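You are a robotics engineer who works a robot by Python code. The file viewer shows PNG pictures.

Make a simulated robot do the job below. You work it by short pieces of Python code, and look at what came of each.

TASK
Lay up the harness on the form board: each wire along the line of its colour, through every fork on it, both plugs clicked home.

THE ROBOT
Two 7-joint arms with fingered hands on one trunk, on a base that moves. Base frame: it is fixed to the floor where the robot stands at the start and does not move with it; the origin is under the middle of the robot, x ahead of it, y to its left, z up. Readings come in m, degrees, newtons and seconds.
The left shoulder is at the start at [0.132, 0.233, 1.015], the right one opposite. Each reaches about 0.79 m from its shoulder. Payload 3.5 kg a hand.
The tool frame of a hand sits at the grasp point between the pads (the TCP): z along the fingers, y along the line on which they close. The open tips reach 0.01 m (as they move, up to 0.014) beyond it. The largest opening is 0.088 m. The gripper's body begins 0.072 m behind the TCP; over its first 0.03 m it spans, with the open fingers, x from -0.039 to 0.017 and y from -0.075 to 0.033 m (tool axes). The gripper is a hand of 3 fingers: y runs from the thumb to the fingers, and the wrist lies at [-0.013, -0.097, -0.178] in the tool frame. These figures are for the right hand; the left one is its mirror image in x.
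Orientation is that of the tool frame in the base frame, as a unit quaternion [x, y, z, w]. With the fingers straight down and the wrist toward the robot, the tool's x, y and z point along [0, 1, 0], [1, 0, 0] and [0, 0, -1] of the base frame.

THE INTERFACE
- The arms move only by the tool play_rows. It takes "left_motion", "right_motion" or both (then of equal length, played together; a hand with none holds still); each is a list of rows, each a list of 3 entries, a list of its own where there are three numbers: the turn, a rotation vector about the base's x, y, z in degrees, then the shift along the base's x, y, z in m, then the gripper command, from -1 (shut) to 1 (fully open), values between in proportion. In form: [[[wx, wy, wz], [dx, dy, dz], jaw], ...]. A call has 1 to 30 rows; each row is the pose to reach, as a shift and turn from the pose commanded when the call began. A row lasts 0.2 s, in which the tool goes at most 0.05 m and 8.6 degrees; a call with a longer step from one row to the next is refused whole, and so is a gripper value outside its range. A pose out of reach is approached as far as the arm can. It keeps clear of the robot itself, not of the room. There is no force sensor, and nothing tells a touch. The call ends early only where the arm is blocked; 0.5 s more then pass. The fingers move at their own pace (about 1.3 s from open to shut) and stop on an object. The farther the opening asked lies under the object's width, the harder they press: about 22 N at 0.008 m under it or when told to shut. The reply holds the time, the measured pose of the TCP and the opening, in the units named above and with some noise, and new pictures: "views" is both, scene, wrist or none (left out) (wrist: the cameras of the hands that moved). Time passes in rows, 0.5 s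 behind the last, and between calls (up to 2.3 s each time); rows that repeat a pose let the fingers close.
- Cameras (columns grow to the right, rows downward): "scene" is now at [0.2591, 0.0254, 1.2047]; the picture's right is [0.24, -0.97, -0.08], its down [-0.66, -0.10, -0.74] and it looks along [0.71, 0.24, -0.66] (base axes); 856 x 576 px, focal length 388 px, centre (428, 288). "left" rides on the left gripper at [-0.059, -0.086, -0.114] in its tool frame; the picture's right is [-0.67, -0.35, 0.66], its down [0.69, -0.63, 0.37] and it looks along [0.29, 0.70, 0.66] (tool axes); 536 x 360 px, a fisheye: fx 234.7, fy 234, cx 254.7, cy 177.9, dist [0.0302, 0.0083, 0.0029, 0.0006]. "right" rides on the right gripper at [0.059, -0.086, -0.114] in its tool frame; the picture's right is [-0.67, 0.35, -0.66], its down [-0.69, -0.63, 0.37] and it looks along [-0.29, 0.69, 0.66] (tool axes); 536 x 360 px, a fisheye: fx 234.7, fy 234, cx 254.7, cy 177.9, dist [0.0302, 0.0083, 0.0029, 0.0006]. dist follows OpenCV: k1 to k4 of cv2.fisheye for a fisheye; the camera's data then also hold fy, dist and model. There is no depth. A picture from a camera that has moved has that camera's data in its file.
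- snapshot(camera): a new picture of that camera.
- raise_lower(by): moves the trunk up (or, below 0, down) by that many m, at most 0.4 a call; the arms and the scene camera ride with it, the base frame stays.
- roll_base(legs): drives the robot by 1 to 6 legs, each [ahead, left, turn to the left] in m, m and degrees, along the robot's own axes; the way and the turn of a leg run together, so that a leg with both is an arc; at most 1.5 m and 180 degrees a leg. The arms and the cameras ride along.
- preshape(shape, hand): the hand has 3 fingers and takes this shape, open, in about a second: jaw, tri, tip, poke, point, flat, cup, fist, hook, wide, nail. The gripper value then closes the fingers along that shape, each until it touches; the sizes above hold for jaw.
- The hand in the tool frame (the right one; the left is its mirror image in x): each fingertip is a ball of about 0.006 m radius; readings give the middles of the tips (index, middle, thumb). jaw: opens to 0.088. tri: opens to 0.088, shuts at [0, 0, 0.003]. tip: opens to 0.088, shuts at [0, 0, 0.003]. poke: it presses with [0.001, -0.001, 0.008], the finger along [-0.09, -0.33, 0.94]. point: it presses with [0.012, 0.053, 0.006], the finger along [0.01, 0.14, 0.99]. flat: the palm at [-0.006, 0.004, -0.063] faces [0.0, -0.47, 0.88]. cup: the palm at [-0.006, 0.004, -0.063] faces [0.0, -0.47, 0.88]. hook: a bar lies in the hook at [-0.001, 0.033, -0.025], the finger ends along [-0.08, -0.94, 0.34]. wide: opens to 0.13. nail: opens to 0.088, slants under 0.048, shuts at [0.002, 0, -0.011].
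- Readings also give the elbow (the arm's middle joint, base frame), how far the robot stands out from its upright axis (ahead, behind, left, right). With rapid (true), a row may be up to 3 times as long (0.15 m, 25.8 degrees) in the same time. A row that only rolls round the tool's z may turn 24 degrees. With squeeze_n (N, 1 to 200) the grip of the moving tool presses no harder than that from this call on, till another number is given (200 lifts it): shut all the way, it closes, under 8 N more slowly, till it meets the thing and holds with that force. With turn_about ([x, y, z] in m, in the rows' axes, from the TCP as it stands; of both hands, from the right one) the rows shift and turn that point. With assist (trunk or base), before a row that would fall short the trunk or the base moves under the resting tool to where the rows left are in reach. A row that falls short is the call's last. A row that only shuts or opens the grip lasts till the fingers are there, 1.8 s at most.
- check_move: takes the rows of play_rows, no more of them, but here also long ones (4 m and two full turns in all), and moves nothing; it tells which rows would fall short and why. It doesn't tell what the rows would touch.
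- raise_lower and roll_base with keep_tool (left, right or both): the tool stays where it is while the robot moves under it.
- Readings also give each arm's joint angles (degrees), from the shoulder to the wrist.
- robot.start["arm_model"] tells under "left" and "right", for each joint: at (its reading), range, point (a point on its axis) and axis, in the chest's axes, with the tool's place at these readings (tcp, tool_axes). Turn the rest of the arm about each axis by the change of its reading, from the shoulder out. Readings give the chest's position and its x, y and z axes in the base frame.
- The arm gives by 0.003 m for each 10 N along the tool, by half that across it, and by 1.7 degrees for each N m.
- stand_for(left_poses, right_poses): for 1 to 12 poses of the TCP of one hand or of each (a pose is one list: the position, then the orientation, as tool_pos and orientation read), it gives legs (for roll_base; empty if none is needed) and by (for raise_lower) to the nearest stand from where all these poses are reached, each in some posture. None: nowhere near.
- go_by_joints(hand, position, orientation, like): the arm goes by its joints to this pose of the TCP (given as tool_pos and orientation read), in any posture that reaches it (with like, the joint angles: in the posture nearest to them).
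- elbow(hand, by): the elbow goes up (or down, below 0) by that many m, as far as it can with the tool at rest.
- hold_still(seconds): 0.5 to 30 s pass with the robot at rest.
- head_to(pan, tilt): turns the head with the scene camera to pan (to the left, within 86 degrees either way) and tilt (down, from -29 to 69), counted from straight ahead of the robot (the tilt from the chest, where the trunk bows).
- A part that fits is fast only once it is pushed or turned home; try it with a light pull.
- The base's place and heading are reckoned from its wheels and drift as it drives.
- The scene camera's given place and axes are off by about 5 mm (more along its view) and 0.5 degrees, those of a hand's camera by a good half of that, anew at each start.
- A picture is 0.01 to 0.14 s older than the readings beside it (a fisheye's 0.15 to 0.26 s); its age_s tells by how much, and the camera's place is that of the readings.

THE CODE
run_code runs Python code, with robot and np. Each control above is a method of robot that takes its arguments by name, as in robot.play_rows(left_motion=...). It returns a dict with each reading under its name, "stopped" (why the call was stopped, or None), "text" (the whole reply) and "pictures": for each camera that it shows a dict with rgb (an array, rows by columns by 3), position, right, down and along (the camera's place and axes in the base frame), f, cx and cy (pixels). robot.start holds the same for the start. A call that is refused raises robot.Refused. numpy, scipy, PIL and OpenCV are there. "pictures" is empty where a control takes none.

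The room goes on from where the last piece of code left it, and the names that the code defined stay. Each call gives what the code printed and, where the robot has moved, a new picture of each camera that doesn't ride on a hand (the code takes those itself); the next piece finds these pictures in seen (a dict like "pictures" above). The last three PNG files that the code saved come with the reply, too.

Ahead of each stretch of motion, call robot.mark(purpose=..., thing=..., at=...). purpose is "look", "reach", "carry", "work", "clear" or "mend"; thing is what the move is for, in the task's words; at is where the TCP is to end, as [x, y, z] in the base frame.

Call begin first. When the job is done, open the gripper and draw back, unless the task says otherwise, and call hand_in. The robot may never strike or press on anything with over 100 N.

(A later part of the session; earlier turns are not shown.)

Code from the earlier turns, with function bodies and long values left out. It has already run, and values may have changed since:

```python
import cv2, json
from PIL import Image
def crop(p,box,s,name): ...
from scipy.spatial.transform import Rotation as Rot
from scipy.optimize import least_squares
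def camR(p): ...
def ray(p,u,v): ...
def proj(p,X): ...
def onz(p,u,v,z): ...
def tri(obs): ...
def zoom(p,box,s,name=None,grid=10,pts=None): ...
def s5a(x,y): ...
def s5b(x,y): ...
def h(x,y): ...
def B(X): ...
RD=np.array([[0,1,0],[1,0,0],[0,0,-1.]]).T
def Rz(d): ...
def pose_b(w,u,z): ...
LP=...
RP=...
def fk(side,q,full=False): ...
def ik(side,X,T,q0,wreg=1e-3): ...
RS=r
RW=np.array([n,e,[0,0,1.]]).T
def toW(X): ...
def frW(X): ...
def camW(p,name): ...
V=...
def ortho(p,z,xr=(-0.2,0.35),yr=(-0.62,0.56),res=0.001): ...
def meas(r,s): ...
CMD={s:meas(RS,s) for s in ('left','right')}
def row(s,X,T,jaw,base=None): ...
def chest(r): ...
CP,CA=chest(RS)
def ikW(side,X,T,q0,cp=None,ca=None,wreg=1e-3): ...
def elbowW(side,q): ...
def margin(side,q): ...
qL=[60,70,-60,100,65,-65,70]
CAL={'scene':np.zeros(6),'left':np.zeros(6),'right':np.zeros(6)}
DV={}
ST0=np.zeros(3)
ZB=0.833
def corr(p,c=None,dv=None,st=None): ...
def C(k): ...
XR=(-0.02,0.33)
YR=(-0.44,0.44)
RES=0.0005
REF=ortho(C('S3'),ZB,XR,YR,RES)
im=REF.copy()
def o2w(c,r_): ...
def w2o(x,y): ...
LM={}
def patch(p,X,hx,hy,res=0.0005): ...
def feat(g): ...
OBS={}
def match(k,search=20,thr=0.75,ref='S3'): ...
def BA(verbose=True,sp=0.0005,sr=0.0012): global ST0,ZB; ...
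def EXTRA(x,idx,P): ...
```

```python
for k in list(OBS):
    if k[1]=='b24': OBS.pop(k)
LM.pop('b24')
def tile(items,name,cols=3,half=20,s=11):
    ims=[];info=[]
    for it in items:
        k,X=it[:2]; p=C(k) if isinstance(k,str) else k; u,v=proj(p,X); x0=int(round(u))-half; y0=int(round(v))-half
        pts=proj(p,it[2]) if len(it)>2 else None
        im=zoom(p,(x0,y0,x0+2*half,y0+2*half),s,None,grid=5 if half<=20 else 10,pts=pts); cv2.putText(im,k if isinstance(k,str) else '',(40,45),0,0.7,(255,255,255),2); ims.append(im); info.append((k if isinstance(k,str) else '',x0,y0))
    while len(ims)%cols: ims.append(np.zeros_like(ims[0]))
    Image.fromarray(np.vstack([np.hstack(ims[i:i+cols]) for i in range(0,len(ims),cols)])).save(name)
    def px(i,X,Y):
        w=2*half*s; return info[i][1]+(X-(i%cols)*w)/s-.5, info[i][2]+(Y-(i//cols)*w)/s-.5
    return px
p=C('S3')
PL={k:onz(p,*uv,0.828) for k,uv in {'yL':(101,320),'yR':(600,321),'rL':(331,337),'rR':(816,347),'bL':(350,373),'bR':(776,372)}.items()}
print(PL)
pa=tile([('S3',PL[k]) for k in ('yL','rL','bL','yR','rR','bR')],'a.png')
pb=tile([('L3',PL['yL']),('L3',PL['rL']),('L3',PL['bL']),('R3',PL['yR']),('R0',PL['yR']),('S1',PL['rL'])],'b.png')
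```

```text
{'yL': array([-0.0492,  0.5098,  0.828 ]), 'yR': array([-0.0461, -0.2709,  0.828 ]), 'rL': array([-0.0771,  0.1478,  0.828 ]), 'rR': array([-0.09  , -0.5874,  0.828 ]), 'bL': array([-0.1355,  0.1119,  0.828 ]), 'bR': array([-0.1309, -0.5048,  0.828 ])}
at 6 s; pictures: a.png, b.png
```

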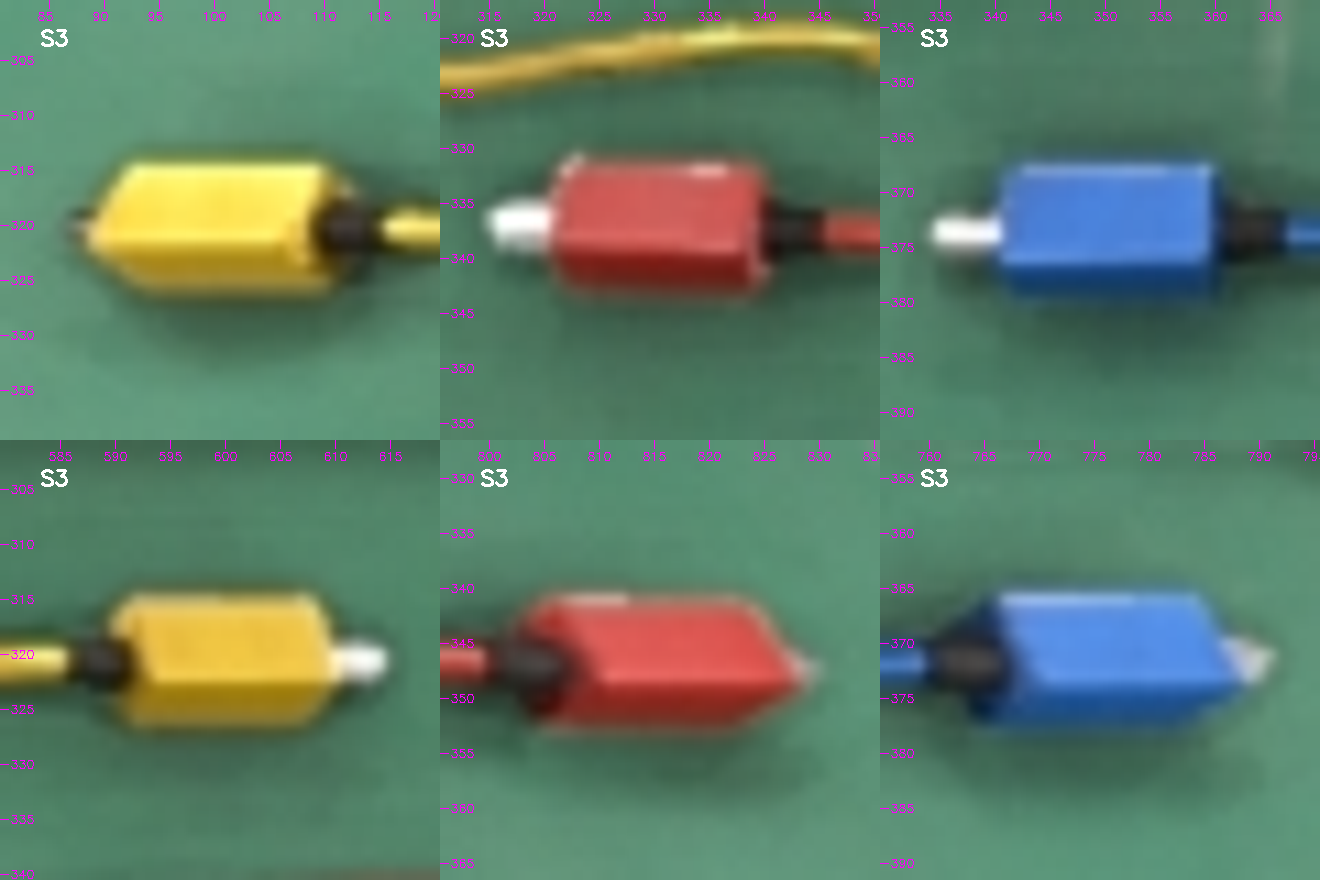

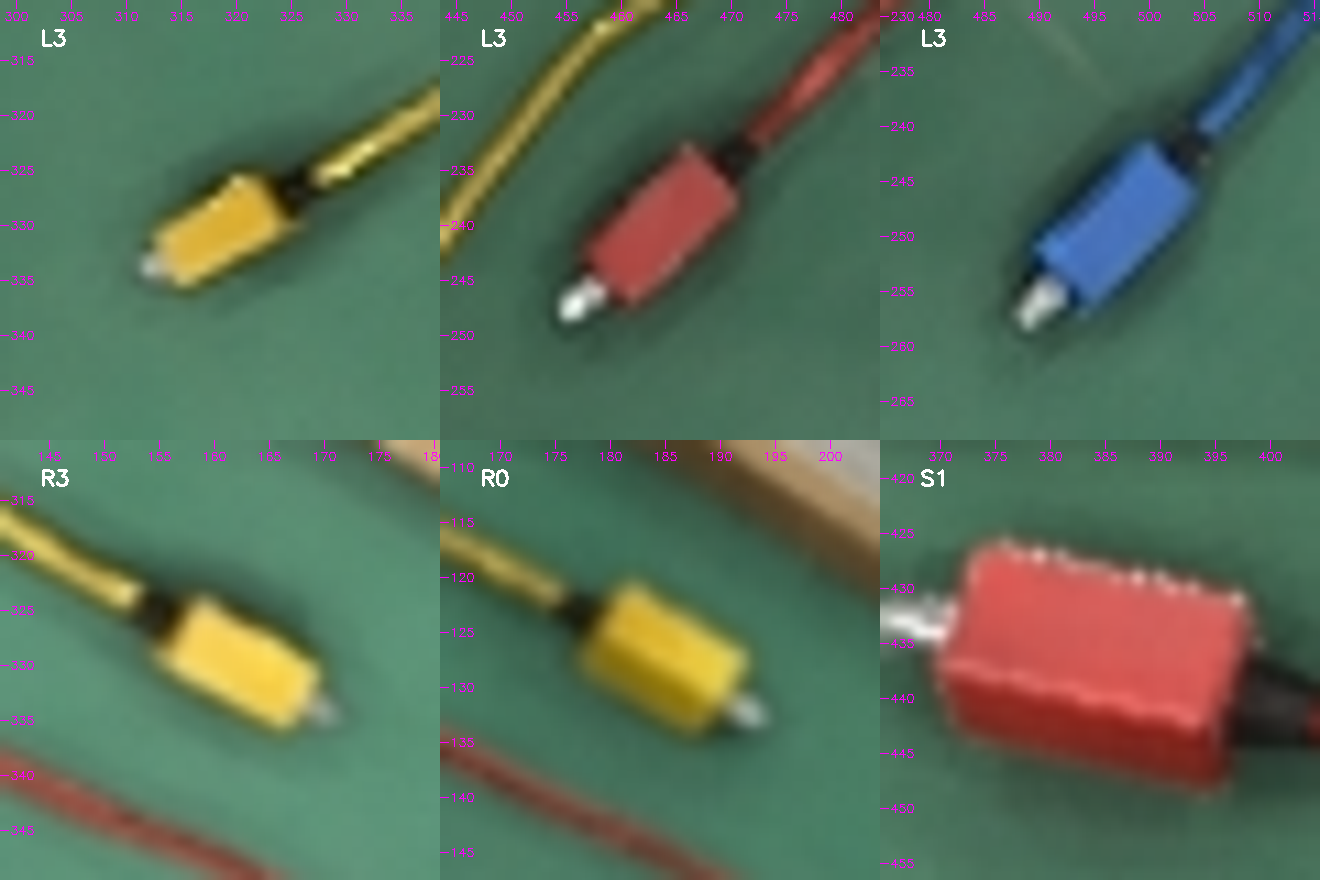

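```python
def triW(obs): return tri([(C(k) if isinstance(k,str) else k,*uv) for k,uv in obs])
print('rL top centre',*triW([('S3',pa(1,657,208)),('L3',pb(1,660,226)),('S1',pb(5,1095,633))]))
print('rL pin tip',*triW([('S3',pa(1,490,220)),('L3',pb(1,566,315))]))
print('bL top centre',*triW([('S3',pa(2,1107,214)),('L3',pb(2,1117,228))]))
print('bL pin tip',*triW([('S3',pa(2,932,231)),('L3',pb(2,1024,323))]))
print('yL top centre',*triW([('S3',pa(0,208,203)),('L3',pb(0,216,231))]))
print('yR top centre',*triW([('S3',pa(3,232,640)),('R3',pb(3,245,667)),('R0',pb(4,679,640))]))
print('yR pin tip',*triW([('S3',pa(3,385,661)),('R3',pb(3,335,716)),('R0',pb(4,763,718))]))
p=C('S3')
for c in [(1005,166),(1213,166),(1211,264),(1000,264)]: print(onz(p,*pa(2,*c),0.835))
HO={'h1':(246.2,190.3),'h2':(240.9,203.8),'h3':(235.1,218.4),'h4':(228.6,233.6),'X2':(515.1,173.6),'X3':(626.1,212.4),'X4':(592,255.6)}
HO={k:onz(p,*v,0.8645) for k,v in HO.items()}; print(HO)
pa=tile([('S3',HO['h2']),('R3',HO['h2']),('S1',HO['h2']),('S3',HO['X2']),('L3',HO['X2']),('R3',HO['X4'])],'a.png',half=40,s=6)
zoom(C('L3'),(340,50,520,200),8,'b.png'); zoom(C('R3'),(40,80,200,240),8,'c.png')
```

```text
rL top centre [-0.0764  0.1487  0.8318] [[-0.2, -0.1], [0.0, -0.3], [-0.1, 0.4]]
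rL pin tip [-0.0767  0.1718  0.8287] [[0.1, -0.1], [-0.0, 0.1]]
bL top centre [-0.1359  0.1114  0.8319] [[-0.2, 0.2], [0.0, -0.2]]
bL pin tip [-0.1367  0.1342  0.8288] [[-0.0, 0.0], [0.0, -0.0]]
yL top centre [-0.0482  0.51    0.8324] [[-0.2, 0.0], [0.0, -0.1]]
yR top centre [-0.0446 -0.2707  0.8335] [[0.3, -0.3], [-0.2, -0.1], [-0.1, 0.1]]
yR pin tip [-0.0446 -0.2937  0.8278] [[-0.4, -0.3], [-0.2, 0.1], [0.2, 0.2]]
[-0.1304  0.1245  0.835 ]
[-0.1302  0.0975  0.835 ]
[-0.1437  0.0964  0.835 ]
[-0.1439  0.1233  0.835 ]
{'h1': array([0.2156, 0.344 , 0.8645]), 'h2': array([0.1781, 0.3433, 0.8645]), 'h3': array([0.14  , 0.3427, 0.8645]), 'h4': array([0.1028, 0.3429, 0.8645]), 'X2': array([ 0.2718, -0.1718,  0.8645]), 'X3': array([ 0.1626, -0.3596,  0.8645]), 'X4': array([ 0.0582, -0.2714,  0.8645])}
at 6 s; pictures: a.png, b.png, c.png
```

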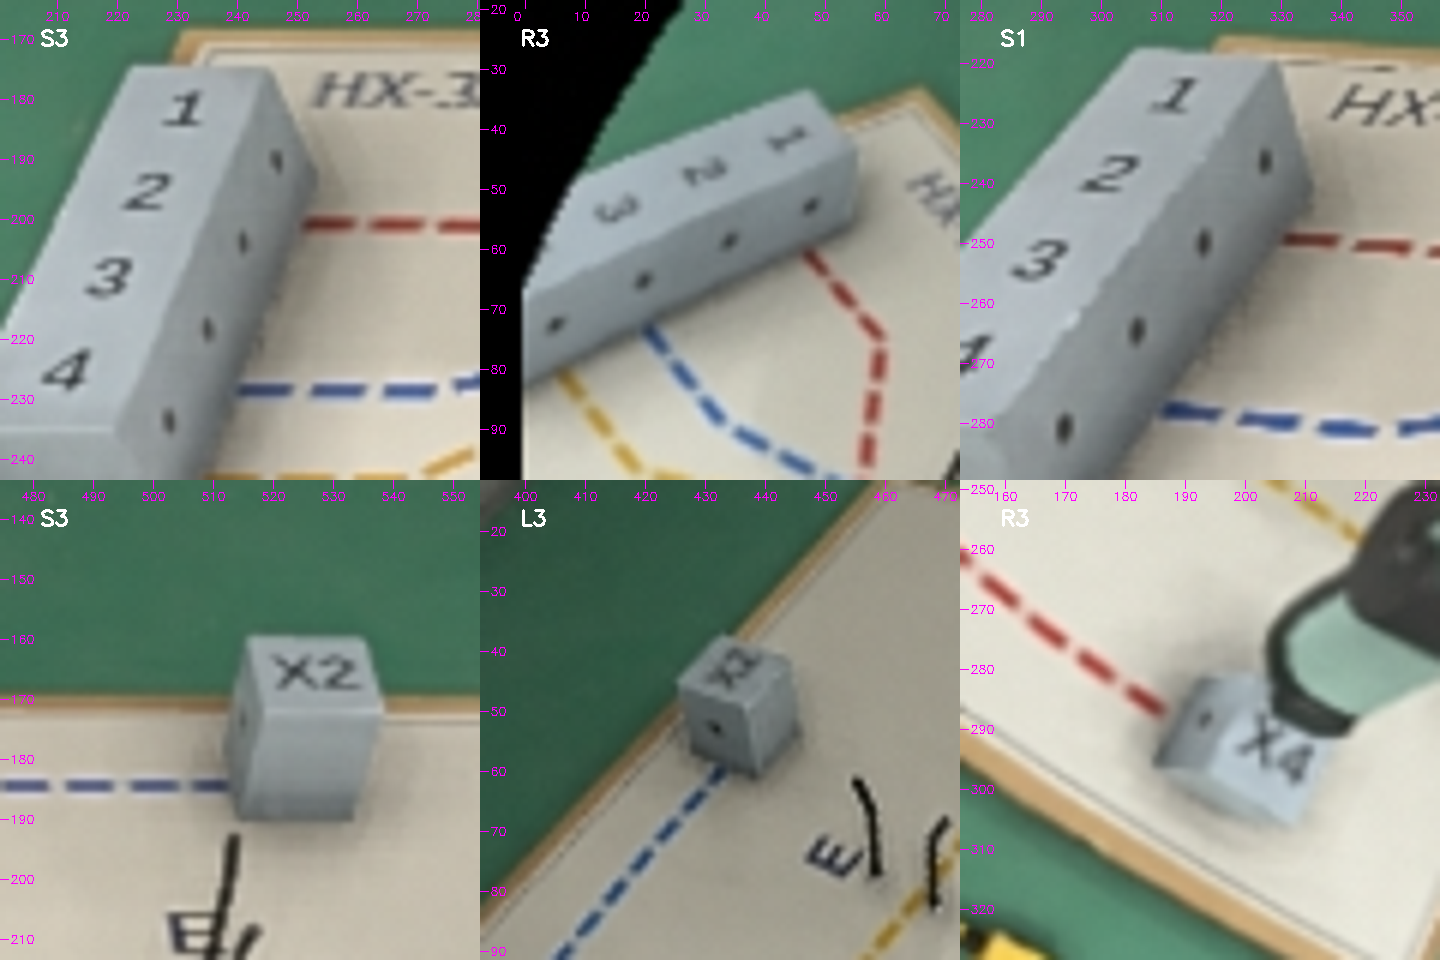

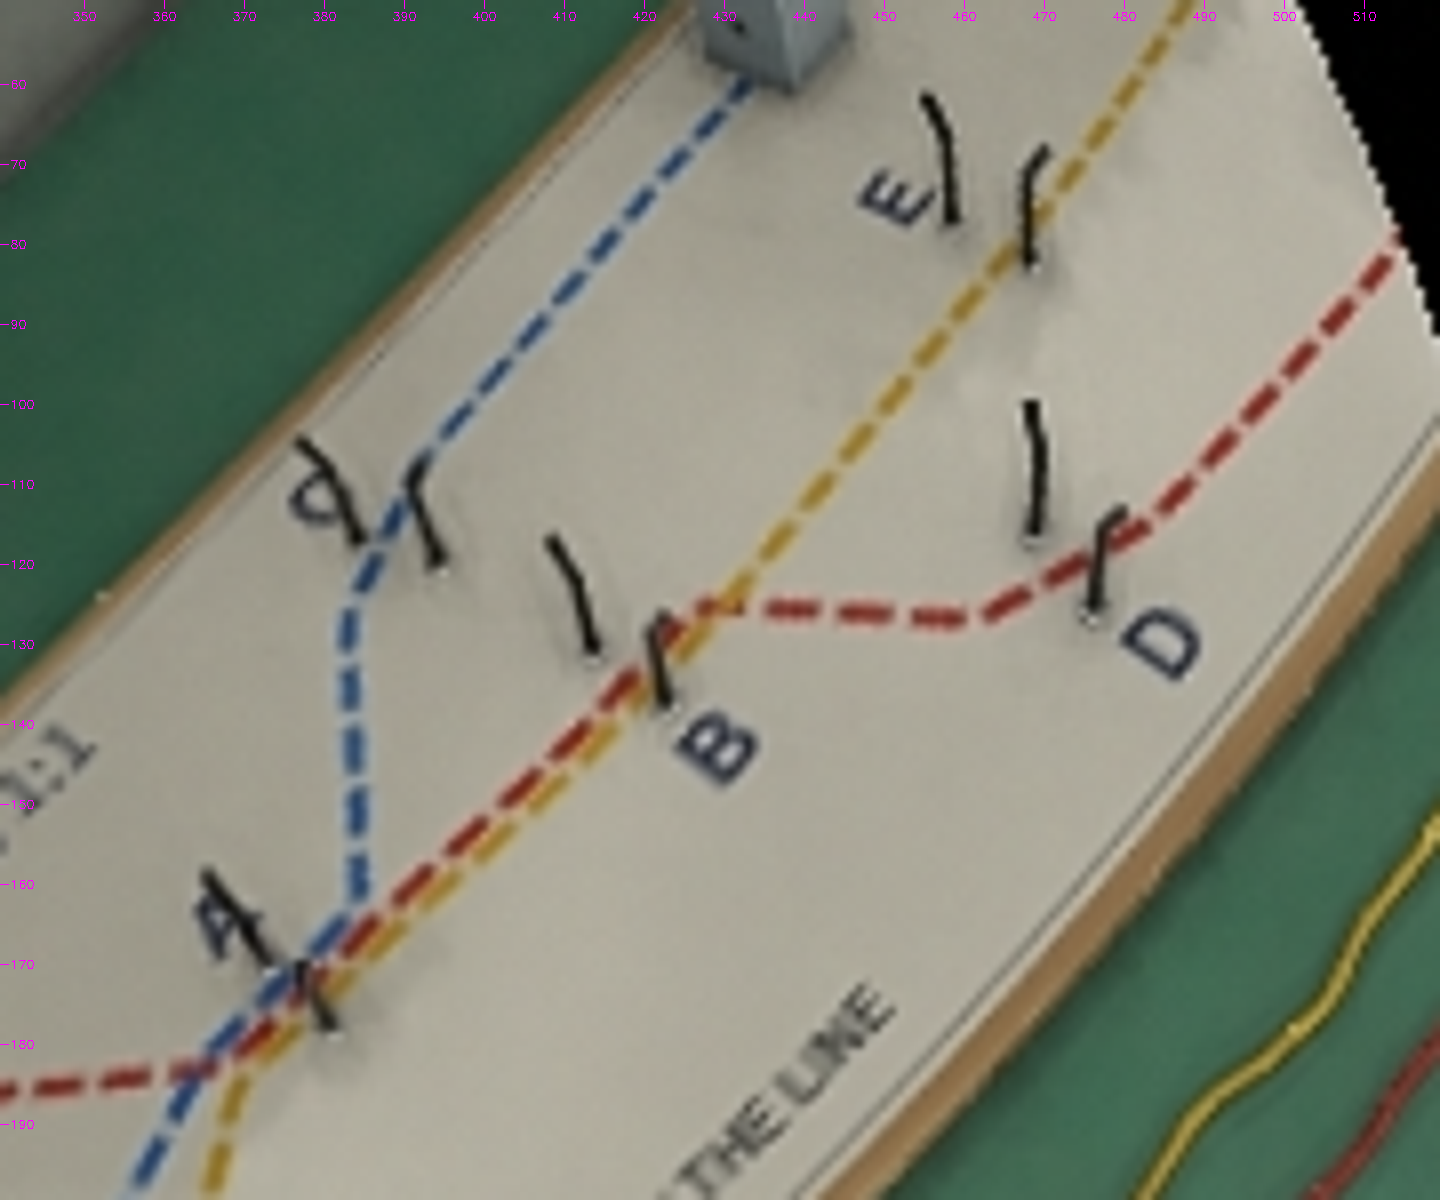

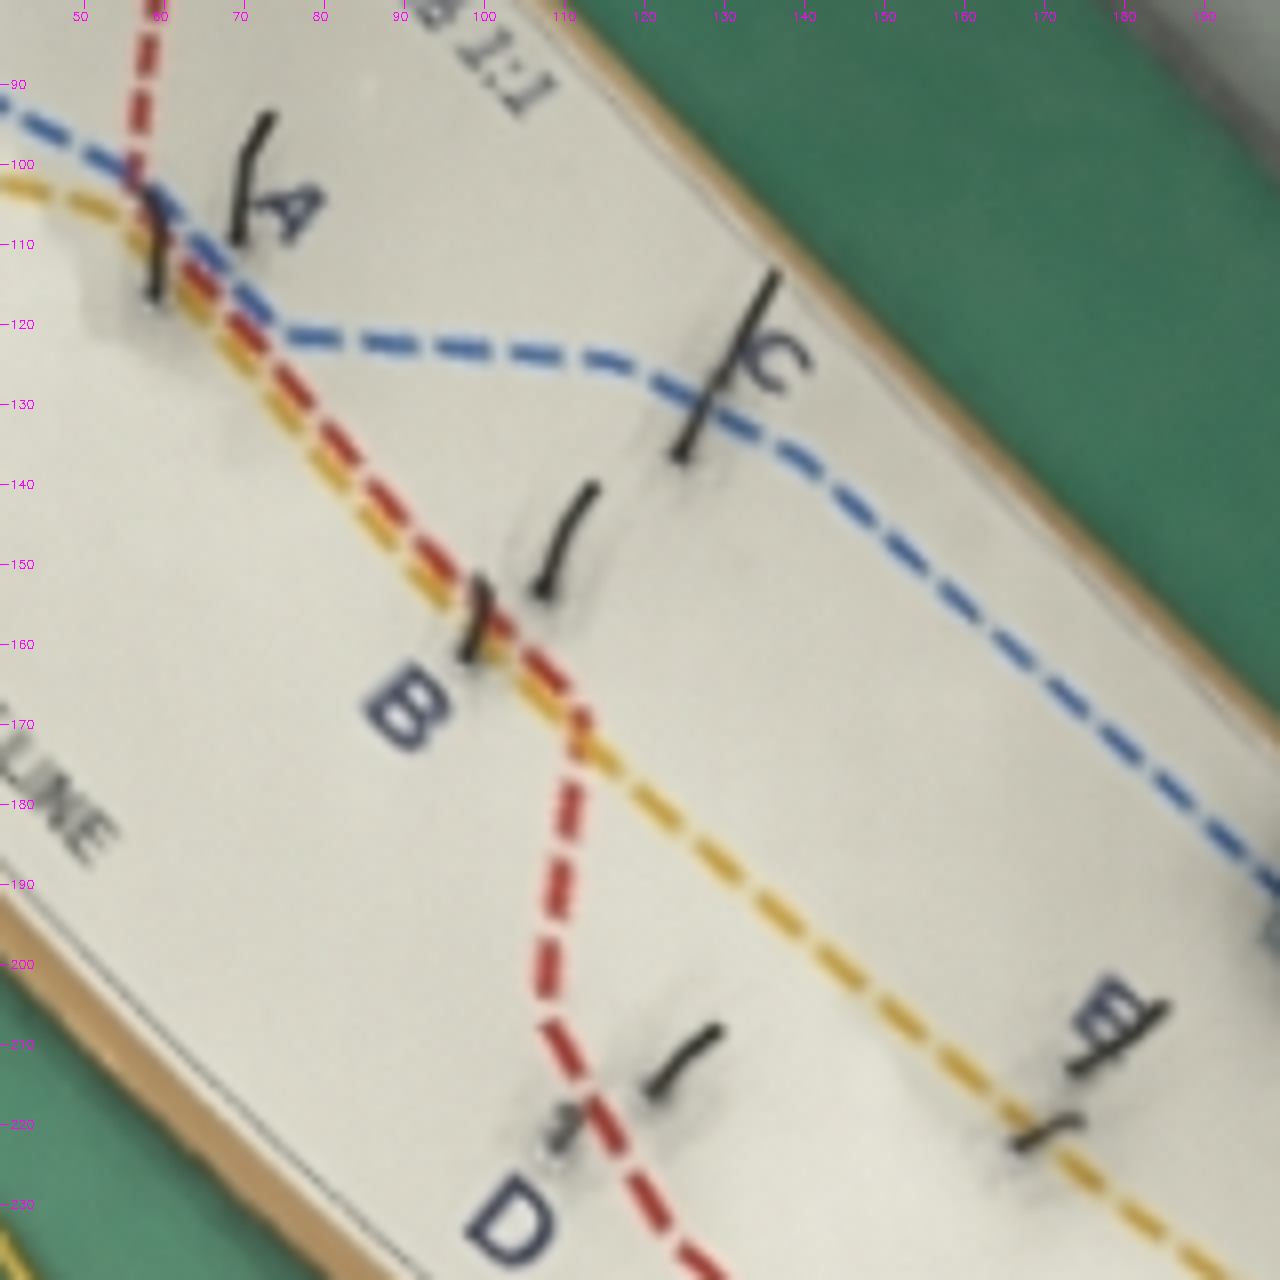

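```python
def darkspot(p,uv,r=3):
    g=cv2.cvtColor(p['rgb'],cv2.COLOR_RGB2GRAY).astype(np.float32); u,v=uv
    for _ in range(3):
        x0=int(round(u))-r; y0=int(round(v))-r; w=g[y0:y0+2*r+1,x0:x0+2*r+1]
        bg=np.median(w); a=np.clip(bg-w-0.3*(bg-w.min()),0,None); yy,xx=np.mgrid[:w.shape[0],:w.shape[1]]
        u=x0+(a*xx).sum()/a.sum(); v=y0+(a*yy).sum()/a.sum()
    return u,v
for l,ks in {'h1':['S0','S1','S2','S3','R3'],'h2':['S0','S1','S2','S3','R3'],'h3':['S0','S1','S2','S3','R3'],'h4':['S0','S1','S2','S3','R3'],'X2':['S3','L3','L0'],'X3':['S0','S2','S3','L0'],'X4':['S0','S2','S3','L0','R3']}.items():
    ob=[(k,darkspot(C(k),proj(C(k),HO[l]),2)) for k in ks]; X,res=triW(ob); print(l,X,res); HO[l]=X
    LM[l]=X
    for k,uv in ob: OBS[(k,l)]=(*uv,0.4)
l3=lambda x,y:(340+x/8-.5,50+y/8-.5); r3=lambda x,y:(40+x/8-.5,80+y/8-.5); s3b=lambda x,y:(170+x/5.5-.5,150+y/5.5-.5); s3c=lambda x,y:(430+x/5.5-.5,150+y/5.5-.5)
FK={}
for l,ob in {
'Abt':[('L3',l3(207,873)),('R3',r3(269,116)),('S3',s3b(855,235))],
'Aft':[('L3',l3(303,965)),('R3',r3(147,192)),('S3',s3b(833,318))],
'Abb':[('L3',l3(268,966)),('R3',r3(236,245)),('S3',s3b(880,366))],
'Afb':[('L3',l3(329,1028)),('R3',r3(154,301)),('S3',s3b(868,426))],
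'Bbt':[('L3',l3(552,539)),('R3',r3(594,487))],
'Bft':[('L3',l3(664,617)),('R3',r3(477,578))],
'Bbb':[('L3',l3(593,652)),('R3',r3(541,597))],
'Bfb':[('L3',l3(664,704)),('R3',r3(467,659)),('S3',s3b(1284,438))],
'Cbt':[('L3',l3(300,440)),('R3',r3(775,273)),('S3',s3b(1242,78))],
'Cft':[('L3',l3(422,462)),('S3',s3b(1278,148))],
'Cbb':[('L3',l3(359,542)),('S3',s3b(1255,205))],
'Cfb':[('L3',l3(437,566)),('R3',r3(680,459))],
'Dbt':[('L3',l3(1031,403)),('R3',r3(719,1029)),('S3',s3c(228,425))],
'Dft':[('L3',l3(1124,511)),('R3',r3(566,1108)),('S3',s3c(190,516))],
'Dbb':[('L3',l3(1034,533)),('R3',r3(652,1093)),('S3',s3c(208,552))],
'Dfb':[('L3',l3(1094,610)),('R3',r3(559,1146)),('S3',s3c(181,618))],
'Ebt':[('L3',l3(926,97)),('R3',r3(1166,1005)),('S3',s3c(462,240))],
'Eft':[('L3',l3(1045,150)),('R3',r3(1080,1121)),('S3',s3c(481,324))],
'Ebb':[('L3',l3(952,221)),('R3',r3(1074,1070)),('S3',s3c(438,367))],
'Efb':[('L3',l3(1029,263)),('R3',r3(1018,1144)),('S3',s3c(447,429))],
}.items():
    FK[l],res=triW(ob); print(l,FK[l],res)
BA()
for l in HO: HO[l]=LM[l]; print(l,LM[l])
```

```text
h1 [0.2205 0.346  0.86  ] [[0.0, -0.0], [-0.1, 0.1], [0.0, -0.1], [-0.0, 0.1], [0.0, 0.0]]
h2 [0.1829 0.3461 0.8597] [[0.0, 0.0], [-0.0, -0.0], [-0.1, -0.2], [0.1, 0.0], [-0.0, 0.1]]
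h3 [0.1445 0.3456 0.8602] [[-0.0, -0.1], [-0.1, 0.1], [-0.0, 0.0], [-0.0, -0.1], [0.1, 0.0]]
h4 [0.107  0.3457 0.8599] [[-0.1, -0.0], [0.0, 0.0], [-0.0, -0.1], [-0.0, -0.1], [0.0, 0.1]]
X2 [ 0.2762 -0.1729  0.8605] [[-0.0, 0.1], [0.1, -0.2], [-0.0, 0.2]]
X3 [ 0.1668 -0.3627  0.8604] [[0.2, -0.1], [-0.2, 0.0], [-0.1, -0.0], [0.0, -0.0]]
X4 [ 0.062  -0.2735  0.8599] [[0.0, 0.1], [-0.3, -0.0], [-0.1, -0.1], [0.0, 0.0], [0.1, 0.2]]
Abt [0.1849 0.1859 0.8877] [[-0.0, 0.1], [-0.0, 0.2], [0.0, -0.3]]
Aft [0.1445 0.1859 0.8874] [[-0.2, -0.1], [-0.3, -0.1], [0.4, 0.2]]
Abb [0.1787 0.1868 0.8349] [[-0.2, -0.1], [-0.2, -0.0], [0.2, 0.1]]
Afb [0.1499 0.1868 0.8341] [[0.1, -0.1], [-0.0, -0.3], [0.1, 0.3]]
Bbt [0.181  0.0461 0.8881] [[0.0, 0.0], [0.0, -0.0]]
Bft [0.1393 0.0466 0.889 ] [[-0.2, -0.2], [-0.2, 0.2]]
Bbb [0.1748 0.0463 0.834 ] [[0.1, 0.0], [0.1, -0.1]]
Bfb [0.1457 0.0465 0.8349] [[0.0, 0.0], [-0.0, -0.1], [0.1, -0.0]]
Cbt [0.2691 0.0641 0.8877] [[-0.0, 0.0], [0.0, 0.1], [-0.1, -0.1]]
Cft [0.2297 0.0493 0.8889] [[0.0, 0.3], [0.2, -0.3]]
Cbb [0.2629 0.0623 0.8363] [[-0.0, -0.2], [-0.2, 0.3]]
Cfb [0.2382 0.0524 0.8316] [[-0.2, -0.2], [-0.2, 0.2]]
Dbt [ 0.1003 -0.0713  0.888 ] [[-0.2, 0.1], [-0.3, 0.3], [0.3, -0.3]]
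Dft [ 0.061  -0.0572  0.8894] [[-0.2, -0.1], [-0.2, 0.3], [0.0, -0.0]]
Dbb [ 0.0944 -0.0689  0.836 ] [[0.0, -0.1], [0.1, 0.0], [-0.2, 0.1]]
Dfb [ 0.0671 -0.0593  0.8351] [[-0.2, -0.4], [-0.3, 0.1], [0.1, 0.2]]
Ebt [ 0.188  -0.154   0.8863] [[-0.1, 0.1], [-0.1, 0.2], [0.2, -0.3]]
Eft [ 0.1456 -0.1538  0.8879] [[-0.1, 0.0], [0.0, 0.2], [-0.1, -0.1]]
Ebb [ 0.1802 -0.1533  0.8369] [[-0.0, 0.1], [0.1, 0.2], [-0.2, -0.1]]
Efb [ 0.1513 -0.1531  0.836 ] [[-0.2, -0.0], [-0.1, 0.4], [-0.1, -0.2]]
scene [-3.4  1.5 -8.4] [ 0.27  0.29 -0.35] sd [1.7 1.4 1.7]
left [ 1.  -1.7  4.3] [-0.12  0.19 -0.15] sd [1.4 1.7 2. ]
right [-0.3  1.9 -3.9] [-0.14 -0.07  0.07] sd [1.8 1.5 2. ]
st [ 0.0001 -0.0029 -0.0042] ZB 0.8343 0.0023
L0 15 rms 0.08 max 0.2 X2 [-0.1  0.  -0.2] [0.03 0.05 0.  ]
L3 27 rms 0.07 max 0.2 X2 [ 0.2 -0.   0.2] [-0.02 -0.04  0.01]
R0 9 rms 0.11 max 0.3 b20 [-0.1 -0.2  0.1] [-0.01 -0.01 -0.02]
R3 27 rms 0.06 max 0.2 X4 [-0.   0.1 -0.1] [0.01 0.02 0.01]
S0 32 rms 0.08 max 0.3 b27 [0.2 0.1 0. ] [-0.    0.01  0.02]
S1 31 rms 0.05 max 0.1 h3 [-0.  0. -0.] [ 0.01  0.   -0.  ]
S2 34 rms 0.06 max 0.2 X4 [ 0.  -0.1 -0.2] [ 0.01  0.01 -0.01]
S3 36 rms 0.05 max 0.2 b26 [-0.1 -0.   0.3] [-0.03 -0.02  0.01]
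h1 [0.2208 0.3461 0.8598]
h2 [0.1831 0.3462 0.8595]
h3 [0.1447 0.3456 0.86  ]
h4 [0.1071 0.3458 0.8596]
X2 [ 0.2764 -0.1731  0.8604]
X3 [ 0.1669 -0.3631  0.8602]
X4 [ 0.0619 -0.2739  0.8597]
at 6 s; pictures: none, as the robot has not moved
```

```python
Xg=np.array([-0.045,-0.262,1.02])
qg,err=ikW('right',Xg,RD,[65,75,-50,115,80,-90,80]); print(qg,err,elbowW('right',qg))
q0=np.array(RS['right_joint angles'])
for t in np.linspace(0,1,9):
    X,T,pts=fk('right',q0+(qg-q0)*t,True); X=CP+CA@X; T=CA@T
    print(round(t,2),X,'z axis',T[:,2],'cam',X+T@[0.059,-0.086,-0.114])
def quatB(T): return list(map(float,Rot.from_matrix(RW@T).as_quat()))
robot.mark(purpose='reach',thing='yellow wire, holder plug',at=list(map(float,frW(Xg))))
r=robot.go_by_joints(hand='right',position=list(map(float,frW(Xg))),orientation=quatB(RD),like=list(map(float,qg))); print(r['text'])
print(meas(r,'right'),meas(r,'left'))
```

```text
[ 64.94    86.2211 -46.5487 129.9883  91.2855 -88.487   90.2729] 2.398839559150215e-06 [-0.3083 -0.5085  1.1834]
0.0 [ 0.0302 -0.1344  1.2071] z axis [ 0.0037 -0.0006 -1.    ] cam [-0.056  -0.075   1.3207]
0.12 [-0.0043 -0.0548  1.1946] z axis [-0.197   0.5914 -0.782 ] cam [-0.0518 -0.07    1.3408]
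0.25 [-0.0275 -0.0057  1.2353] z axis [-0.2265  0.9561 -0.1857] cam [-0.0265 -0.1011  1.3568]
0.38 [-0.0126 -0.0077  1.2901] z axis [0.102  0.9041 0.4148] cam [ 0.0064 -0.1552  1.3321]
0.5 [ 0.0329 -0.0545  1.3086] z axis [0.6324 0.5259 0.5688] cam [ 0.0143 -0.2015  1.2648]
0.62 [ 0.0743 -0.1208  1.2679] z axis [0.9779 0.1069 0.1796] cam [-0.0177 -0.2194  1.1924]
0.75 [ 0.0783 -0.1824  1.1837] z axis [ 0.8943 -0.1188 -0.4315] cam [-0.0693 -0.2137  1.1506]
0.88 [ 0.0346 -0.2286  1.0913] z axis [ 0.4773 -0.117  -0.8709] cam [-0.11   -0.2035  1.1395]
1.0 [-0.045 -0.262  1.02 ] z axis [-0.  0. -1.] cam [-0.131 -0.203  1.134]
time_s: 10.2
left_tool_pos: [0.6461, 0.5172, 1.2426]
left_orientation: [0.589, 0.808, -0.003, 0.0]
left_finger_gap: 0.0874
left_shape: jaw
left_fingertips: [[-0.0048, 0.0494, 0.0018], [0.0092, 0.0497, 0.0024], [0.0004, -0.0508, 0.0009]]
left_joint angles: [102.3, 85.4, -52.1, 99.9, 127.0, -112.8, 77.4]
left_elbow: [0.3245, 0.5982, 1.2724]
right_tool_pos: [0.7835, -0.034, 1.02]
right_orientation: [0.588, 0.809, 0.001, -0.002]
right_finger_gap: 0.088
right_shape: jaw
right_fingertips: [[0.0045, 0.0484, 0.0014], [-0.0089, 0.051, 0.0038], [0.0, -0.0505, 0.0006]]
right_joint angles: [66.4, 87.6, -47.9, 130.9, 91.5, -87.2, 90.3]
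right_elbow: [0.603, -0.3489, 1.1883]
trunk travel left (down, up): [-0.23, 0.225]
robot x, y, heading: [0.2653, 0.074, 17.9]
stands out: [0.562, 0.247, 0.545, 0.576]
chest position: [0.2783, 0.0804, 1.1503]
chest axes: [[0.9433, 0.3009, -0.1399], [-0.3039, 0.9527, 0.0], [0.1333, 0.0425, 0.9902]]
head pan, tilt: [0.0, 46.1]
(array([-0.0452, -0.263 ,  1.02  ]), array([[-0.0037,  1.    , -0.0007],
       [ 1.    ,  0.0037,  0.0044],
       [ 0.0044, -0.0007, -1.    ]])) (array([-0.0078,  0.3039,  1.2426]), array([[-0.0009,  1.    , -0.0048],
       [ 1.    ,  0.0009, -0.0035],
       [-0.0035, -0.0048, -1.    ]]))
at 10 s; pictures: scene
```

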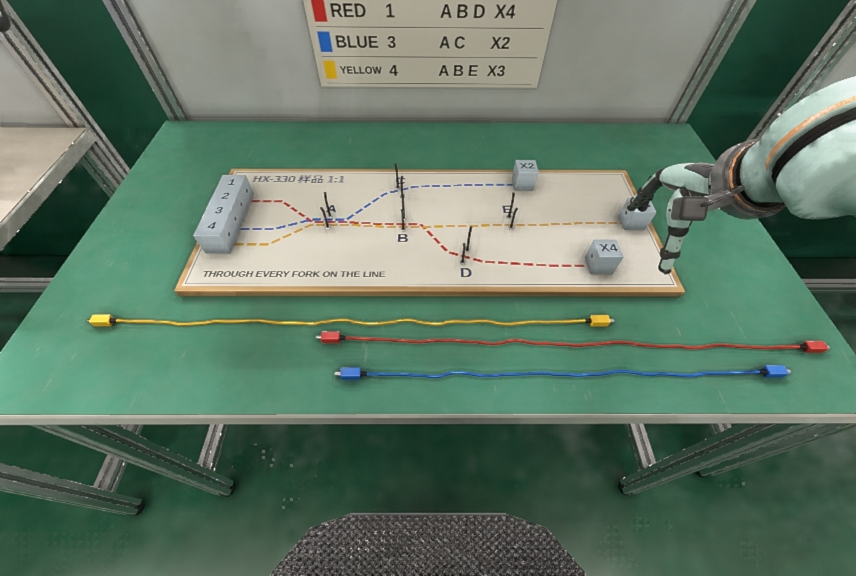

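```python
from scipy.interpolate import PchipInterpolator
CMD['right']=(Xg.copy(),RD.copy()); CMD['left']=meas(r,'left'); JAW={'left':1.0,'right':1.0}
def J(gap): return float(np.clip(gap/0.044-1,-1,1))
NV=[4]; LAST={}; POSE={}
def addviews(r=None,cams=('scene','left','right')):
    i=NV[0]; NV[0]+=1; out=[]
    for c in cams:
        p=robot.snapshot(camera=c)['pictures'][c]; k=c[0].upper()+str(i); V[k]=camW(p,c); out.append(k)
        if r is not None and c!='scene': POSE[k]=meas(r,c)
    return out
def path(s,wps,N,ease=True):
    # wps: list of (X, T or None, jaw or None[, t])
    X0,T0=CMD[s]; Xs=[X0];Rs=[np.zeros(3)];Js=[JAW[s]];ts=[0]
    for w in wps:
        w=list(w)+[None]*3
        Xs.append(np.array(w[0],float)); Rs.append(Rs[-1] if w[1] is None else Rot.from_matrix(w[1]@T0.T).as_rotvec()); Js.append(Js[-1] if w[2] is None else w[2])
        ts.append(w[3] if w[3] is not None else ts[-1]+max(np.linalg.norm(Xs[-1]-Xs[-2]),0.3*np.linalg.norm(Rs[-1]-Rs[-2]),1e-4))
    ts=np.array(ts)/ts[-1]; t=np.arange(1,N+1)/N
    if ease: t=0.35*t+0.65*(3*t**2-2*t**3)
    A=PchipInterpolator(ts,np.c_[Xs,Rs,Js])(t)
    return [(a[:3],Rot.from_rotvec(a[3:6]).as_matrix()@T0,float(np.clip(a[6],-1,1))) for a in A]
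def play(left=None,right=None,check=False,**kw):
    PP={s:p for s,p in (('left',left),('right',right)) if p is not None}
    args={s+'_motion':[row(s,*a) for a in p] for s,p in PP.items()}
    if check:
        t=robot.check_move(**args)['text']; print([l for l in t.split('\n') if 'fingertips' not in l]); return 'short' not in t
    r=robot.play_rows(**args,**kw)
    for s,p in PP.items(): CMD[s]=(p[-1][0].copy(),p[-1][1].copy()); JAW[s]=p[-1][2]
    LAST['r']=r; rep(r); return r
def rep(r):
    print('t',r['time_s'],'stopped:',r['stopped'],'chest',toW(r['chest position']))
    for s in ('left','right'):
        X,T=meas(r,s); print(' ',s,X,'err mm',np.round((X-CMD[s][0])*1000,1),'deg',np.round(Rot.from_matrix(T@CMD[s][1].T).as_rotvec(degrees=True),2),'gap',r[s+'_finger_gap'],'q',np.round(r[s+'_joint angles']).astype(int).tolist())
def go(left=None,right=None,N=10,ease=True,check=False,**kw):
    return play(path('left',left,N,ease) if left else None,path('right',right,N,ease) if right else None,check=check,**kw)
def mark(p,thing,X): robot.mark(purpose=p,thing=thing,at=[round(float(v),4) for v in frW(X)])
PL['yL']=np.array([-0.0482,0.510,0.826]); PL['yR']=np.array([-0.0446,-0.2707,0.826])
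Lw=[(PL['yL']+[0,-0.012,0.13],RD,J(0.045)),(PL['yL']+[0,-0.005,0.05],RD,J(0.036))]; Rw=[(PL['yR']+[0,0.005,0.05],RD,J(0.036))]
if go(Lw,Rw,N=14,check=True):
    mark('reach','yellow wire, both plugs',PL['yL']+[0,-0.005,0.004])
    kk=addviews(r,('right',)); print(kk)
    r=go(Lw,Rw,N=14); print(r['left_fingertips'],r['right_fingertips'])
    kk=addviews(r); print(kk)
    crop(V[kk[1]],(0,0,536,360),2.5,'a.png'); crop(V[kk[2]],(0,0,536,360),2.5,'b.png')
```

```text
['every row is in reach']
['R4']
t 14.1 stopped: None chest [-0.4916  0.0007  1.1503]
  left [-0.0502  0.505   0.8772] err mm [-2.  -0.   1.2] deg [ 0.16 -0.03 -0.04] gap 0.0363 q [49, 104, -72, 102, 88, -24, 31]
  right [-0.0442 -0.2656  0.8767] err mm [0.4 0.1 0.7] deg [0.09 0.07 0.21] gap 0.0365 q [48, 78, -55, 127, 61, -76, 92]
[[-0.0049, 0.0235, 0.0032], [0.0086, 0.0233, 0.0028], [-0.0006, -0.0252, 0.0026]] [[0.0043, 0.0244, 0.0028], [-0.0089, 0.0246, 0.0029], [-0.0004, -0.0242, 0.0022]]
['S5', 'L5', 'R5']
at 14 s; pictures: scene, a.png, b.png
```

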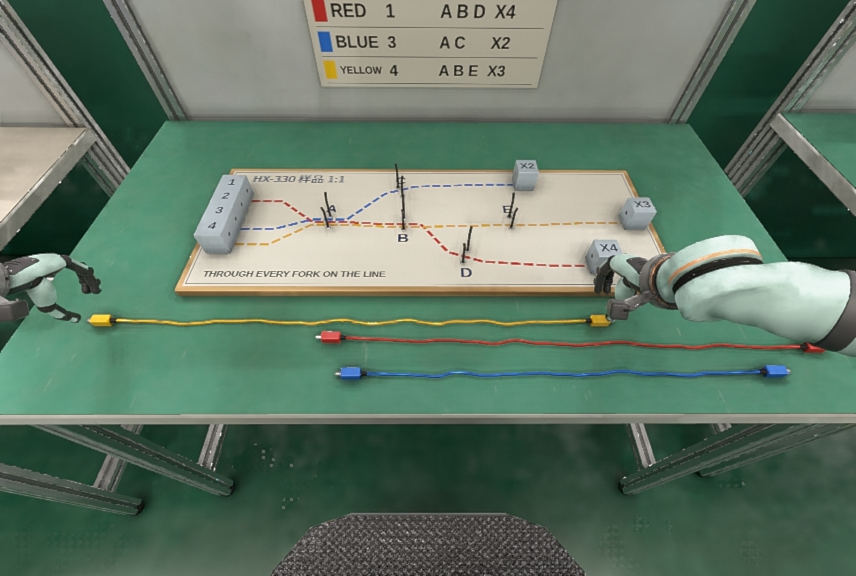

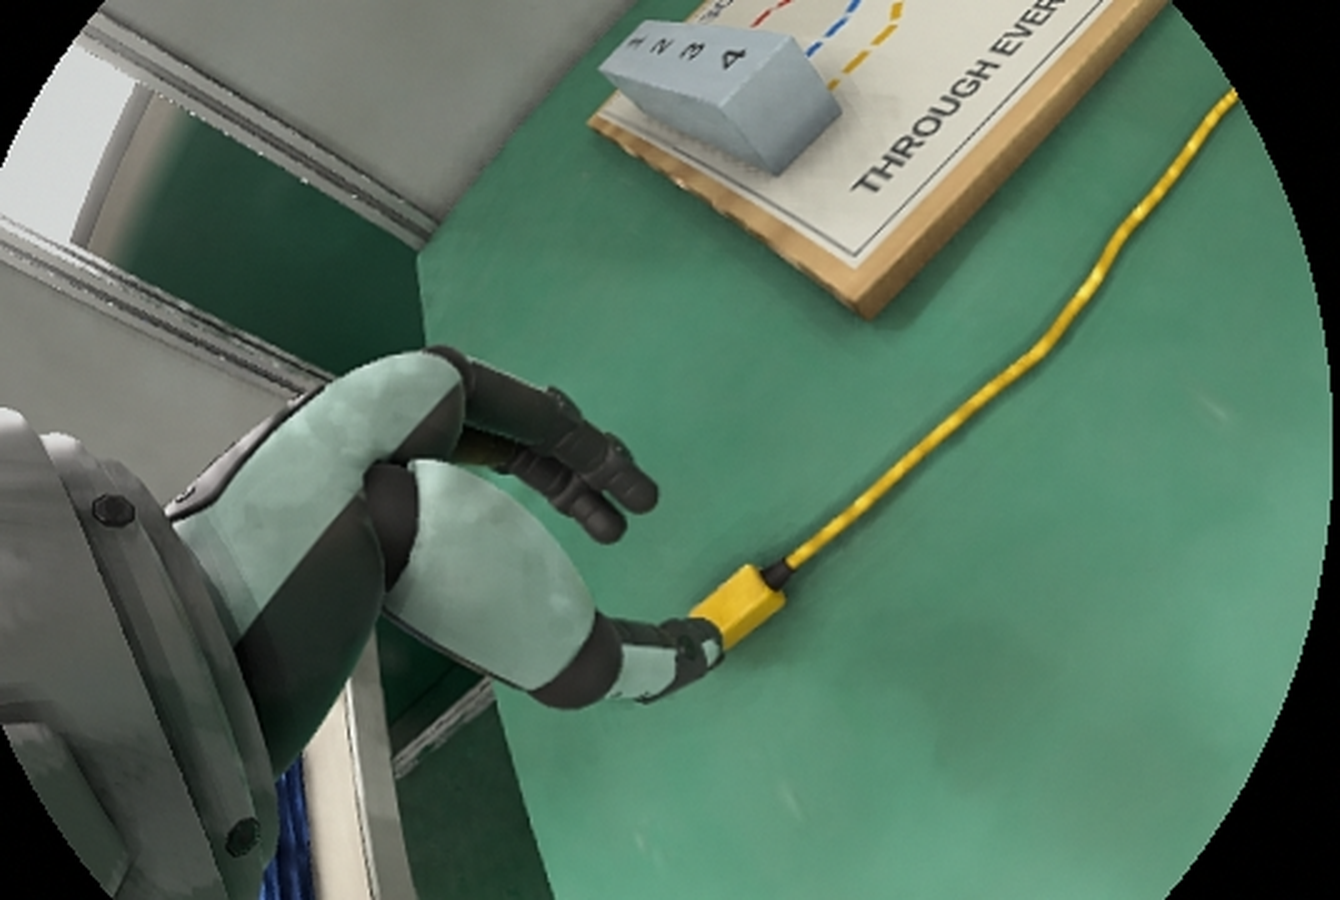

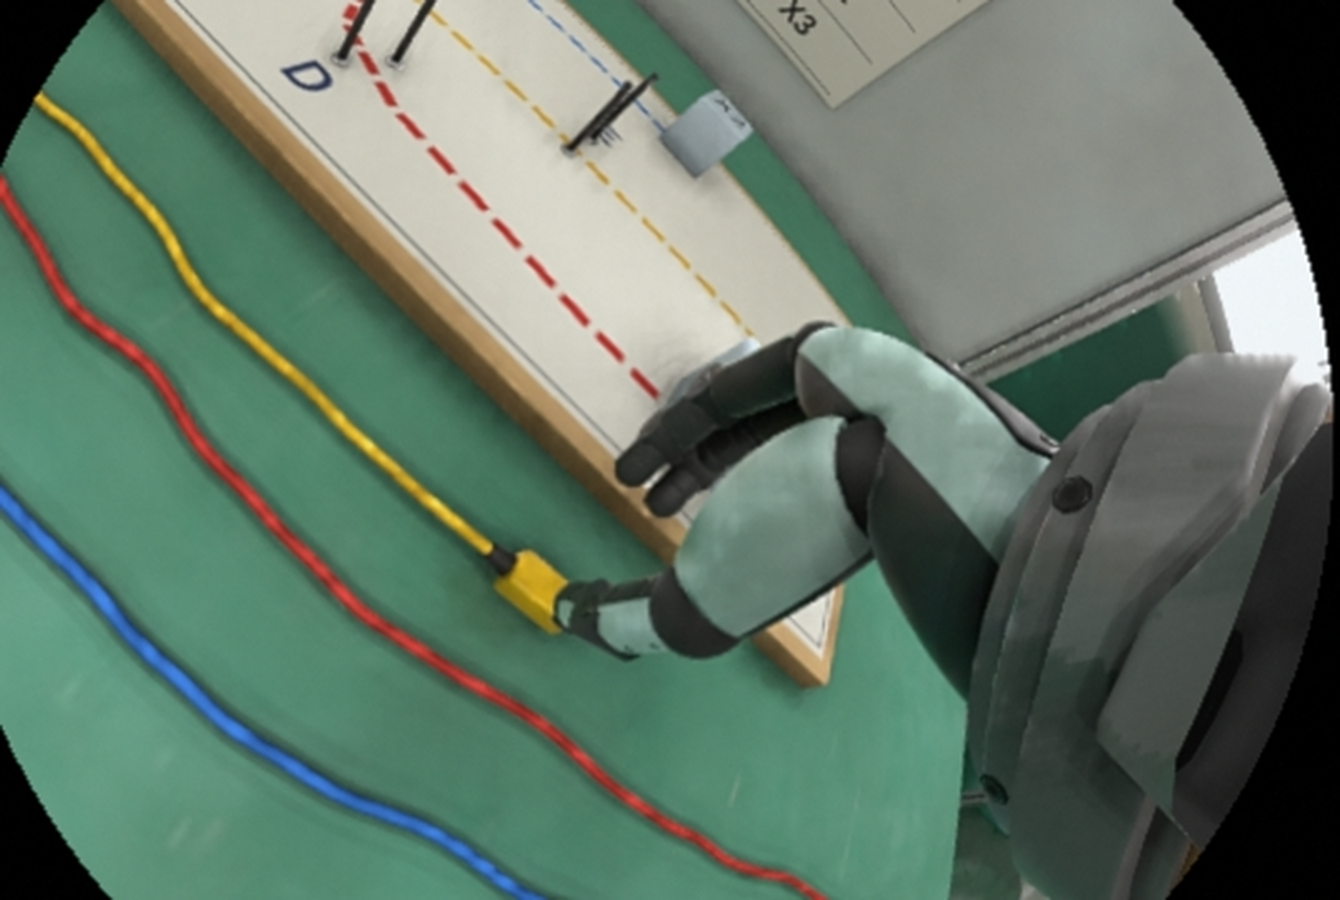

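```python
TIPS={}
def savetips(r,kk):
    for k in kk:
        TIPS[k]={s:(np.array(r[s+'_fingertips']),)+meas(r,s) for s in ('left','right')}
savetips(r,kk)
print({k:match(k,search=10,thr=0.7) for k in ('R4','S5','L5','R5')}); BA()
def boxlines(c,T,h):
    P=np.array([[i,j,k] for i in(-1,1) for j in(-1,1) for k in(-1,1)])*h@T.T+c
    return [(P[a],P[b]) for a in range(8) for b in range(a+1,8) if bin(a^b).count('1')==1]
def overlay(k,X,half=45,s=8,lines=(),balls=(),pts=None,name=None):
    p=C(k); u,v=proj(p,X); x0=int(round(u))-half; y0=int(round(v))-half
    im=zoom(p,(x0,y0,x0+2*half,y0+2*half),s,None,grid=10,pts=None if pts is None else proj(p,pts))
    f=lambda X:tuple(int(round(a*16)) for a in (proj(p,X)-[x0,y0]+.5)*s)
    for a,b in lines: cv2.line(im,f(a),f(b),(255,0,255),1,cv2.LINE_AA,4)
    for c,rad in balls:
        d=c-p['position']; d/=np.linalg.norm(d); a=np.cross(d,[0.3,0.5,0.8]); a/=np.linalg.norm(a); b=np.cross(d,a)
        for t in np.linspace(0,2*np.pi,24,endpoint=False): cv2.circle(im,f(c+rad*(a*np.cos(t)+b*np.sin(t))),16,(0,255,255),-1,cv2.LINE_AA,4)
    cv2.putText(im,k+' %d,%d'%(x0,y0),(40,45),0,0.6,(255,255,255),2)
    if name: Image.fromarray(im).save(name)
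    return im
def tipballs(k,s):
    t,X,T=TIPS[k][s]; return [(X+T@a,0.006) for a in t]
HP=np.array([0.007,0.014,0.007])
a=overlay('L5',PL['yL']+[0,0,0.028],60,6,boxlines(PL['yL'],np.eye(3),HP),tipballs('L5','left'))
b=overlay('R5',PL['yR']+[0,0,0.028],60,6,boxlines(PL['yR'],np.eye(3),HP),tipballs('R5','right'))
c=overlay('S5',PL['yL']+[0,0,0.028],40,9,boxlines(PL['yL'],np.eye(3),HP),tipballs('S5','left'))
d=overlay('S5',PL['yR']+[0,0,0.028],40,9,boxlines(PL['yR'],np.eye(3),HP),tipballs('S5','right'))
Image.fromarray(np.vstack([np.hstack([a,b]),np.hstack([c,d])])).save('a.png')
```

```text
{'R4': 11, 'S5': 28, 'L5': 3, 'R5': 5}
scene [-3.5  1.5 -8.7] [ 0.27  0.34 -0.29] sd [1.5 1.3 1.6]
left [ 1.8 -2.   3.7] [-0.07  0.15 -0.08] sd [1.3 1.6 1.7]
right [-0.4  1.9 -4.3] [-0.21  0.01  0.13] sd [1.7 1.4 1.7]
st [-0.0001 -0.0025 -0.0041] ZB 0.8342 0.0017
L0 15 rms 0.08 max 0.2 X2 [ 0.   0.  -0.2] [0.03 0.04 0.01]
L3 27 rms 0.07 max 0.2 X2 [0.3 0.1 0.3] [-0.02 -0.06  0.01]
L5 3 rms 0.07 max 0.1 b26 [-0.2 -0.3 -0.1] [-0.01  0.02 -0.02]
R0 9 rms 0.13 max 0.3 b20 [-0.2 -0.2  0.1] [-0.    0.01 -0.01]
R3 27 rms 0.06 max 0.2 X4 [-0.1  0.1 -0.1] [0.01 0.02 0.02]
R4 11 rms 0.06 max 0.1 b5 [ 0.1 -0.4  0. ] [-0.03 -0.03 -0.06]
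R5 5 rms 0.07 max 0.2 b25 [ 0.   0.5 -0. ] [0.03 0.   0.04]
S0 32 rms 0.08 max 0.3 b27 [0.2 0.1 0. ] [-0.01  0.01  0.02]
S1 31 rms 0.05 max 0.1 b12 [ 0.   0.1 -0.1] [ 0.01 -0.   -0.  ]
S2 34 rms 0.06 max 0.2 X4 [ 0.  -0.1 -0.2] [ 0.01  0.01 -0.02]
S3 36 rms 0.06 max 0.2 b26 [-0.2 -0.   0.3] [-0.01 -0.01  0.01]
S5 28 rms 0.06 max 0.2 b28 [0.  0.  0.1] [-0.01 -0.01  0.  ]
at 14 s; pictures: a.png
```

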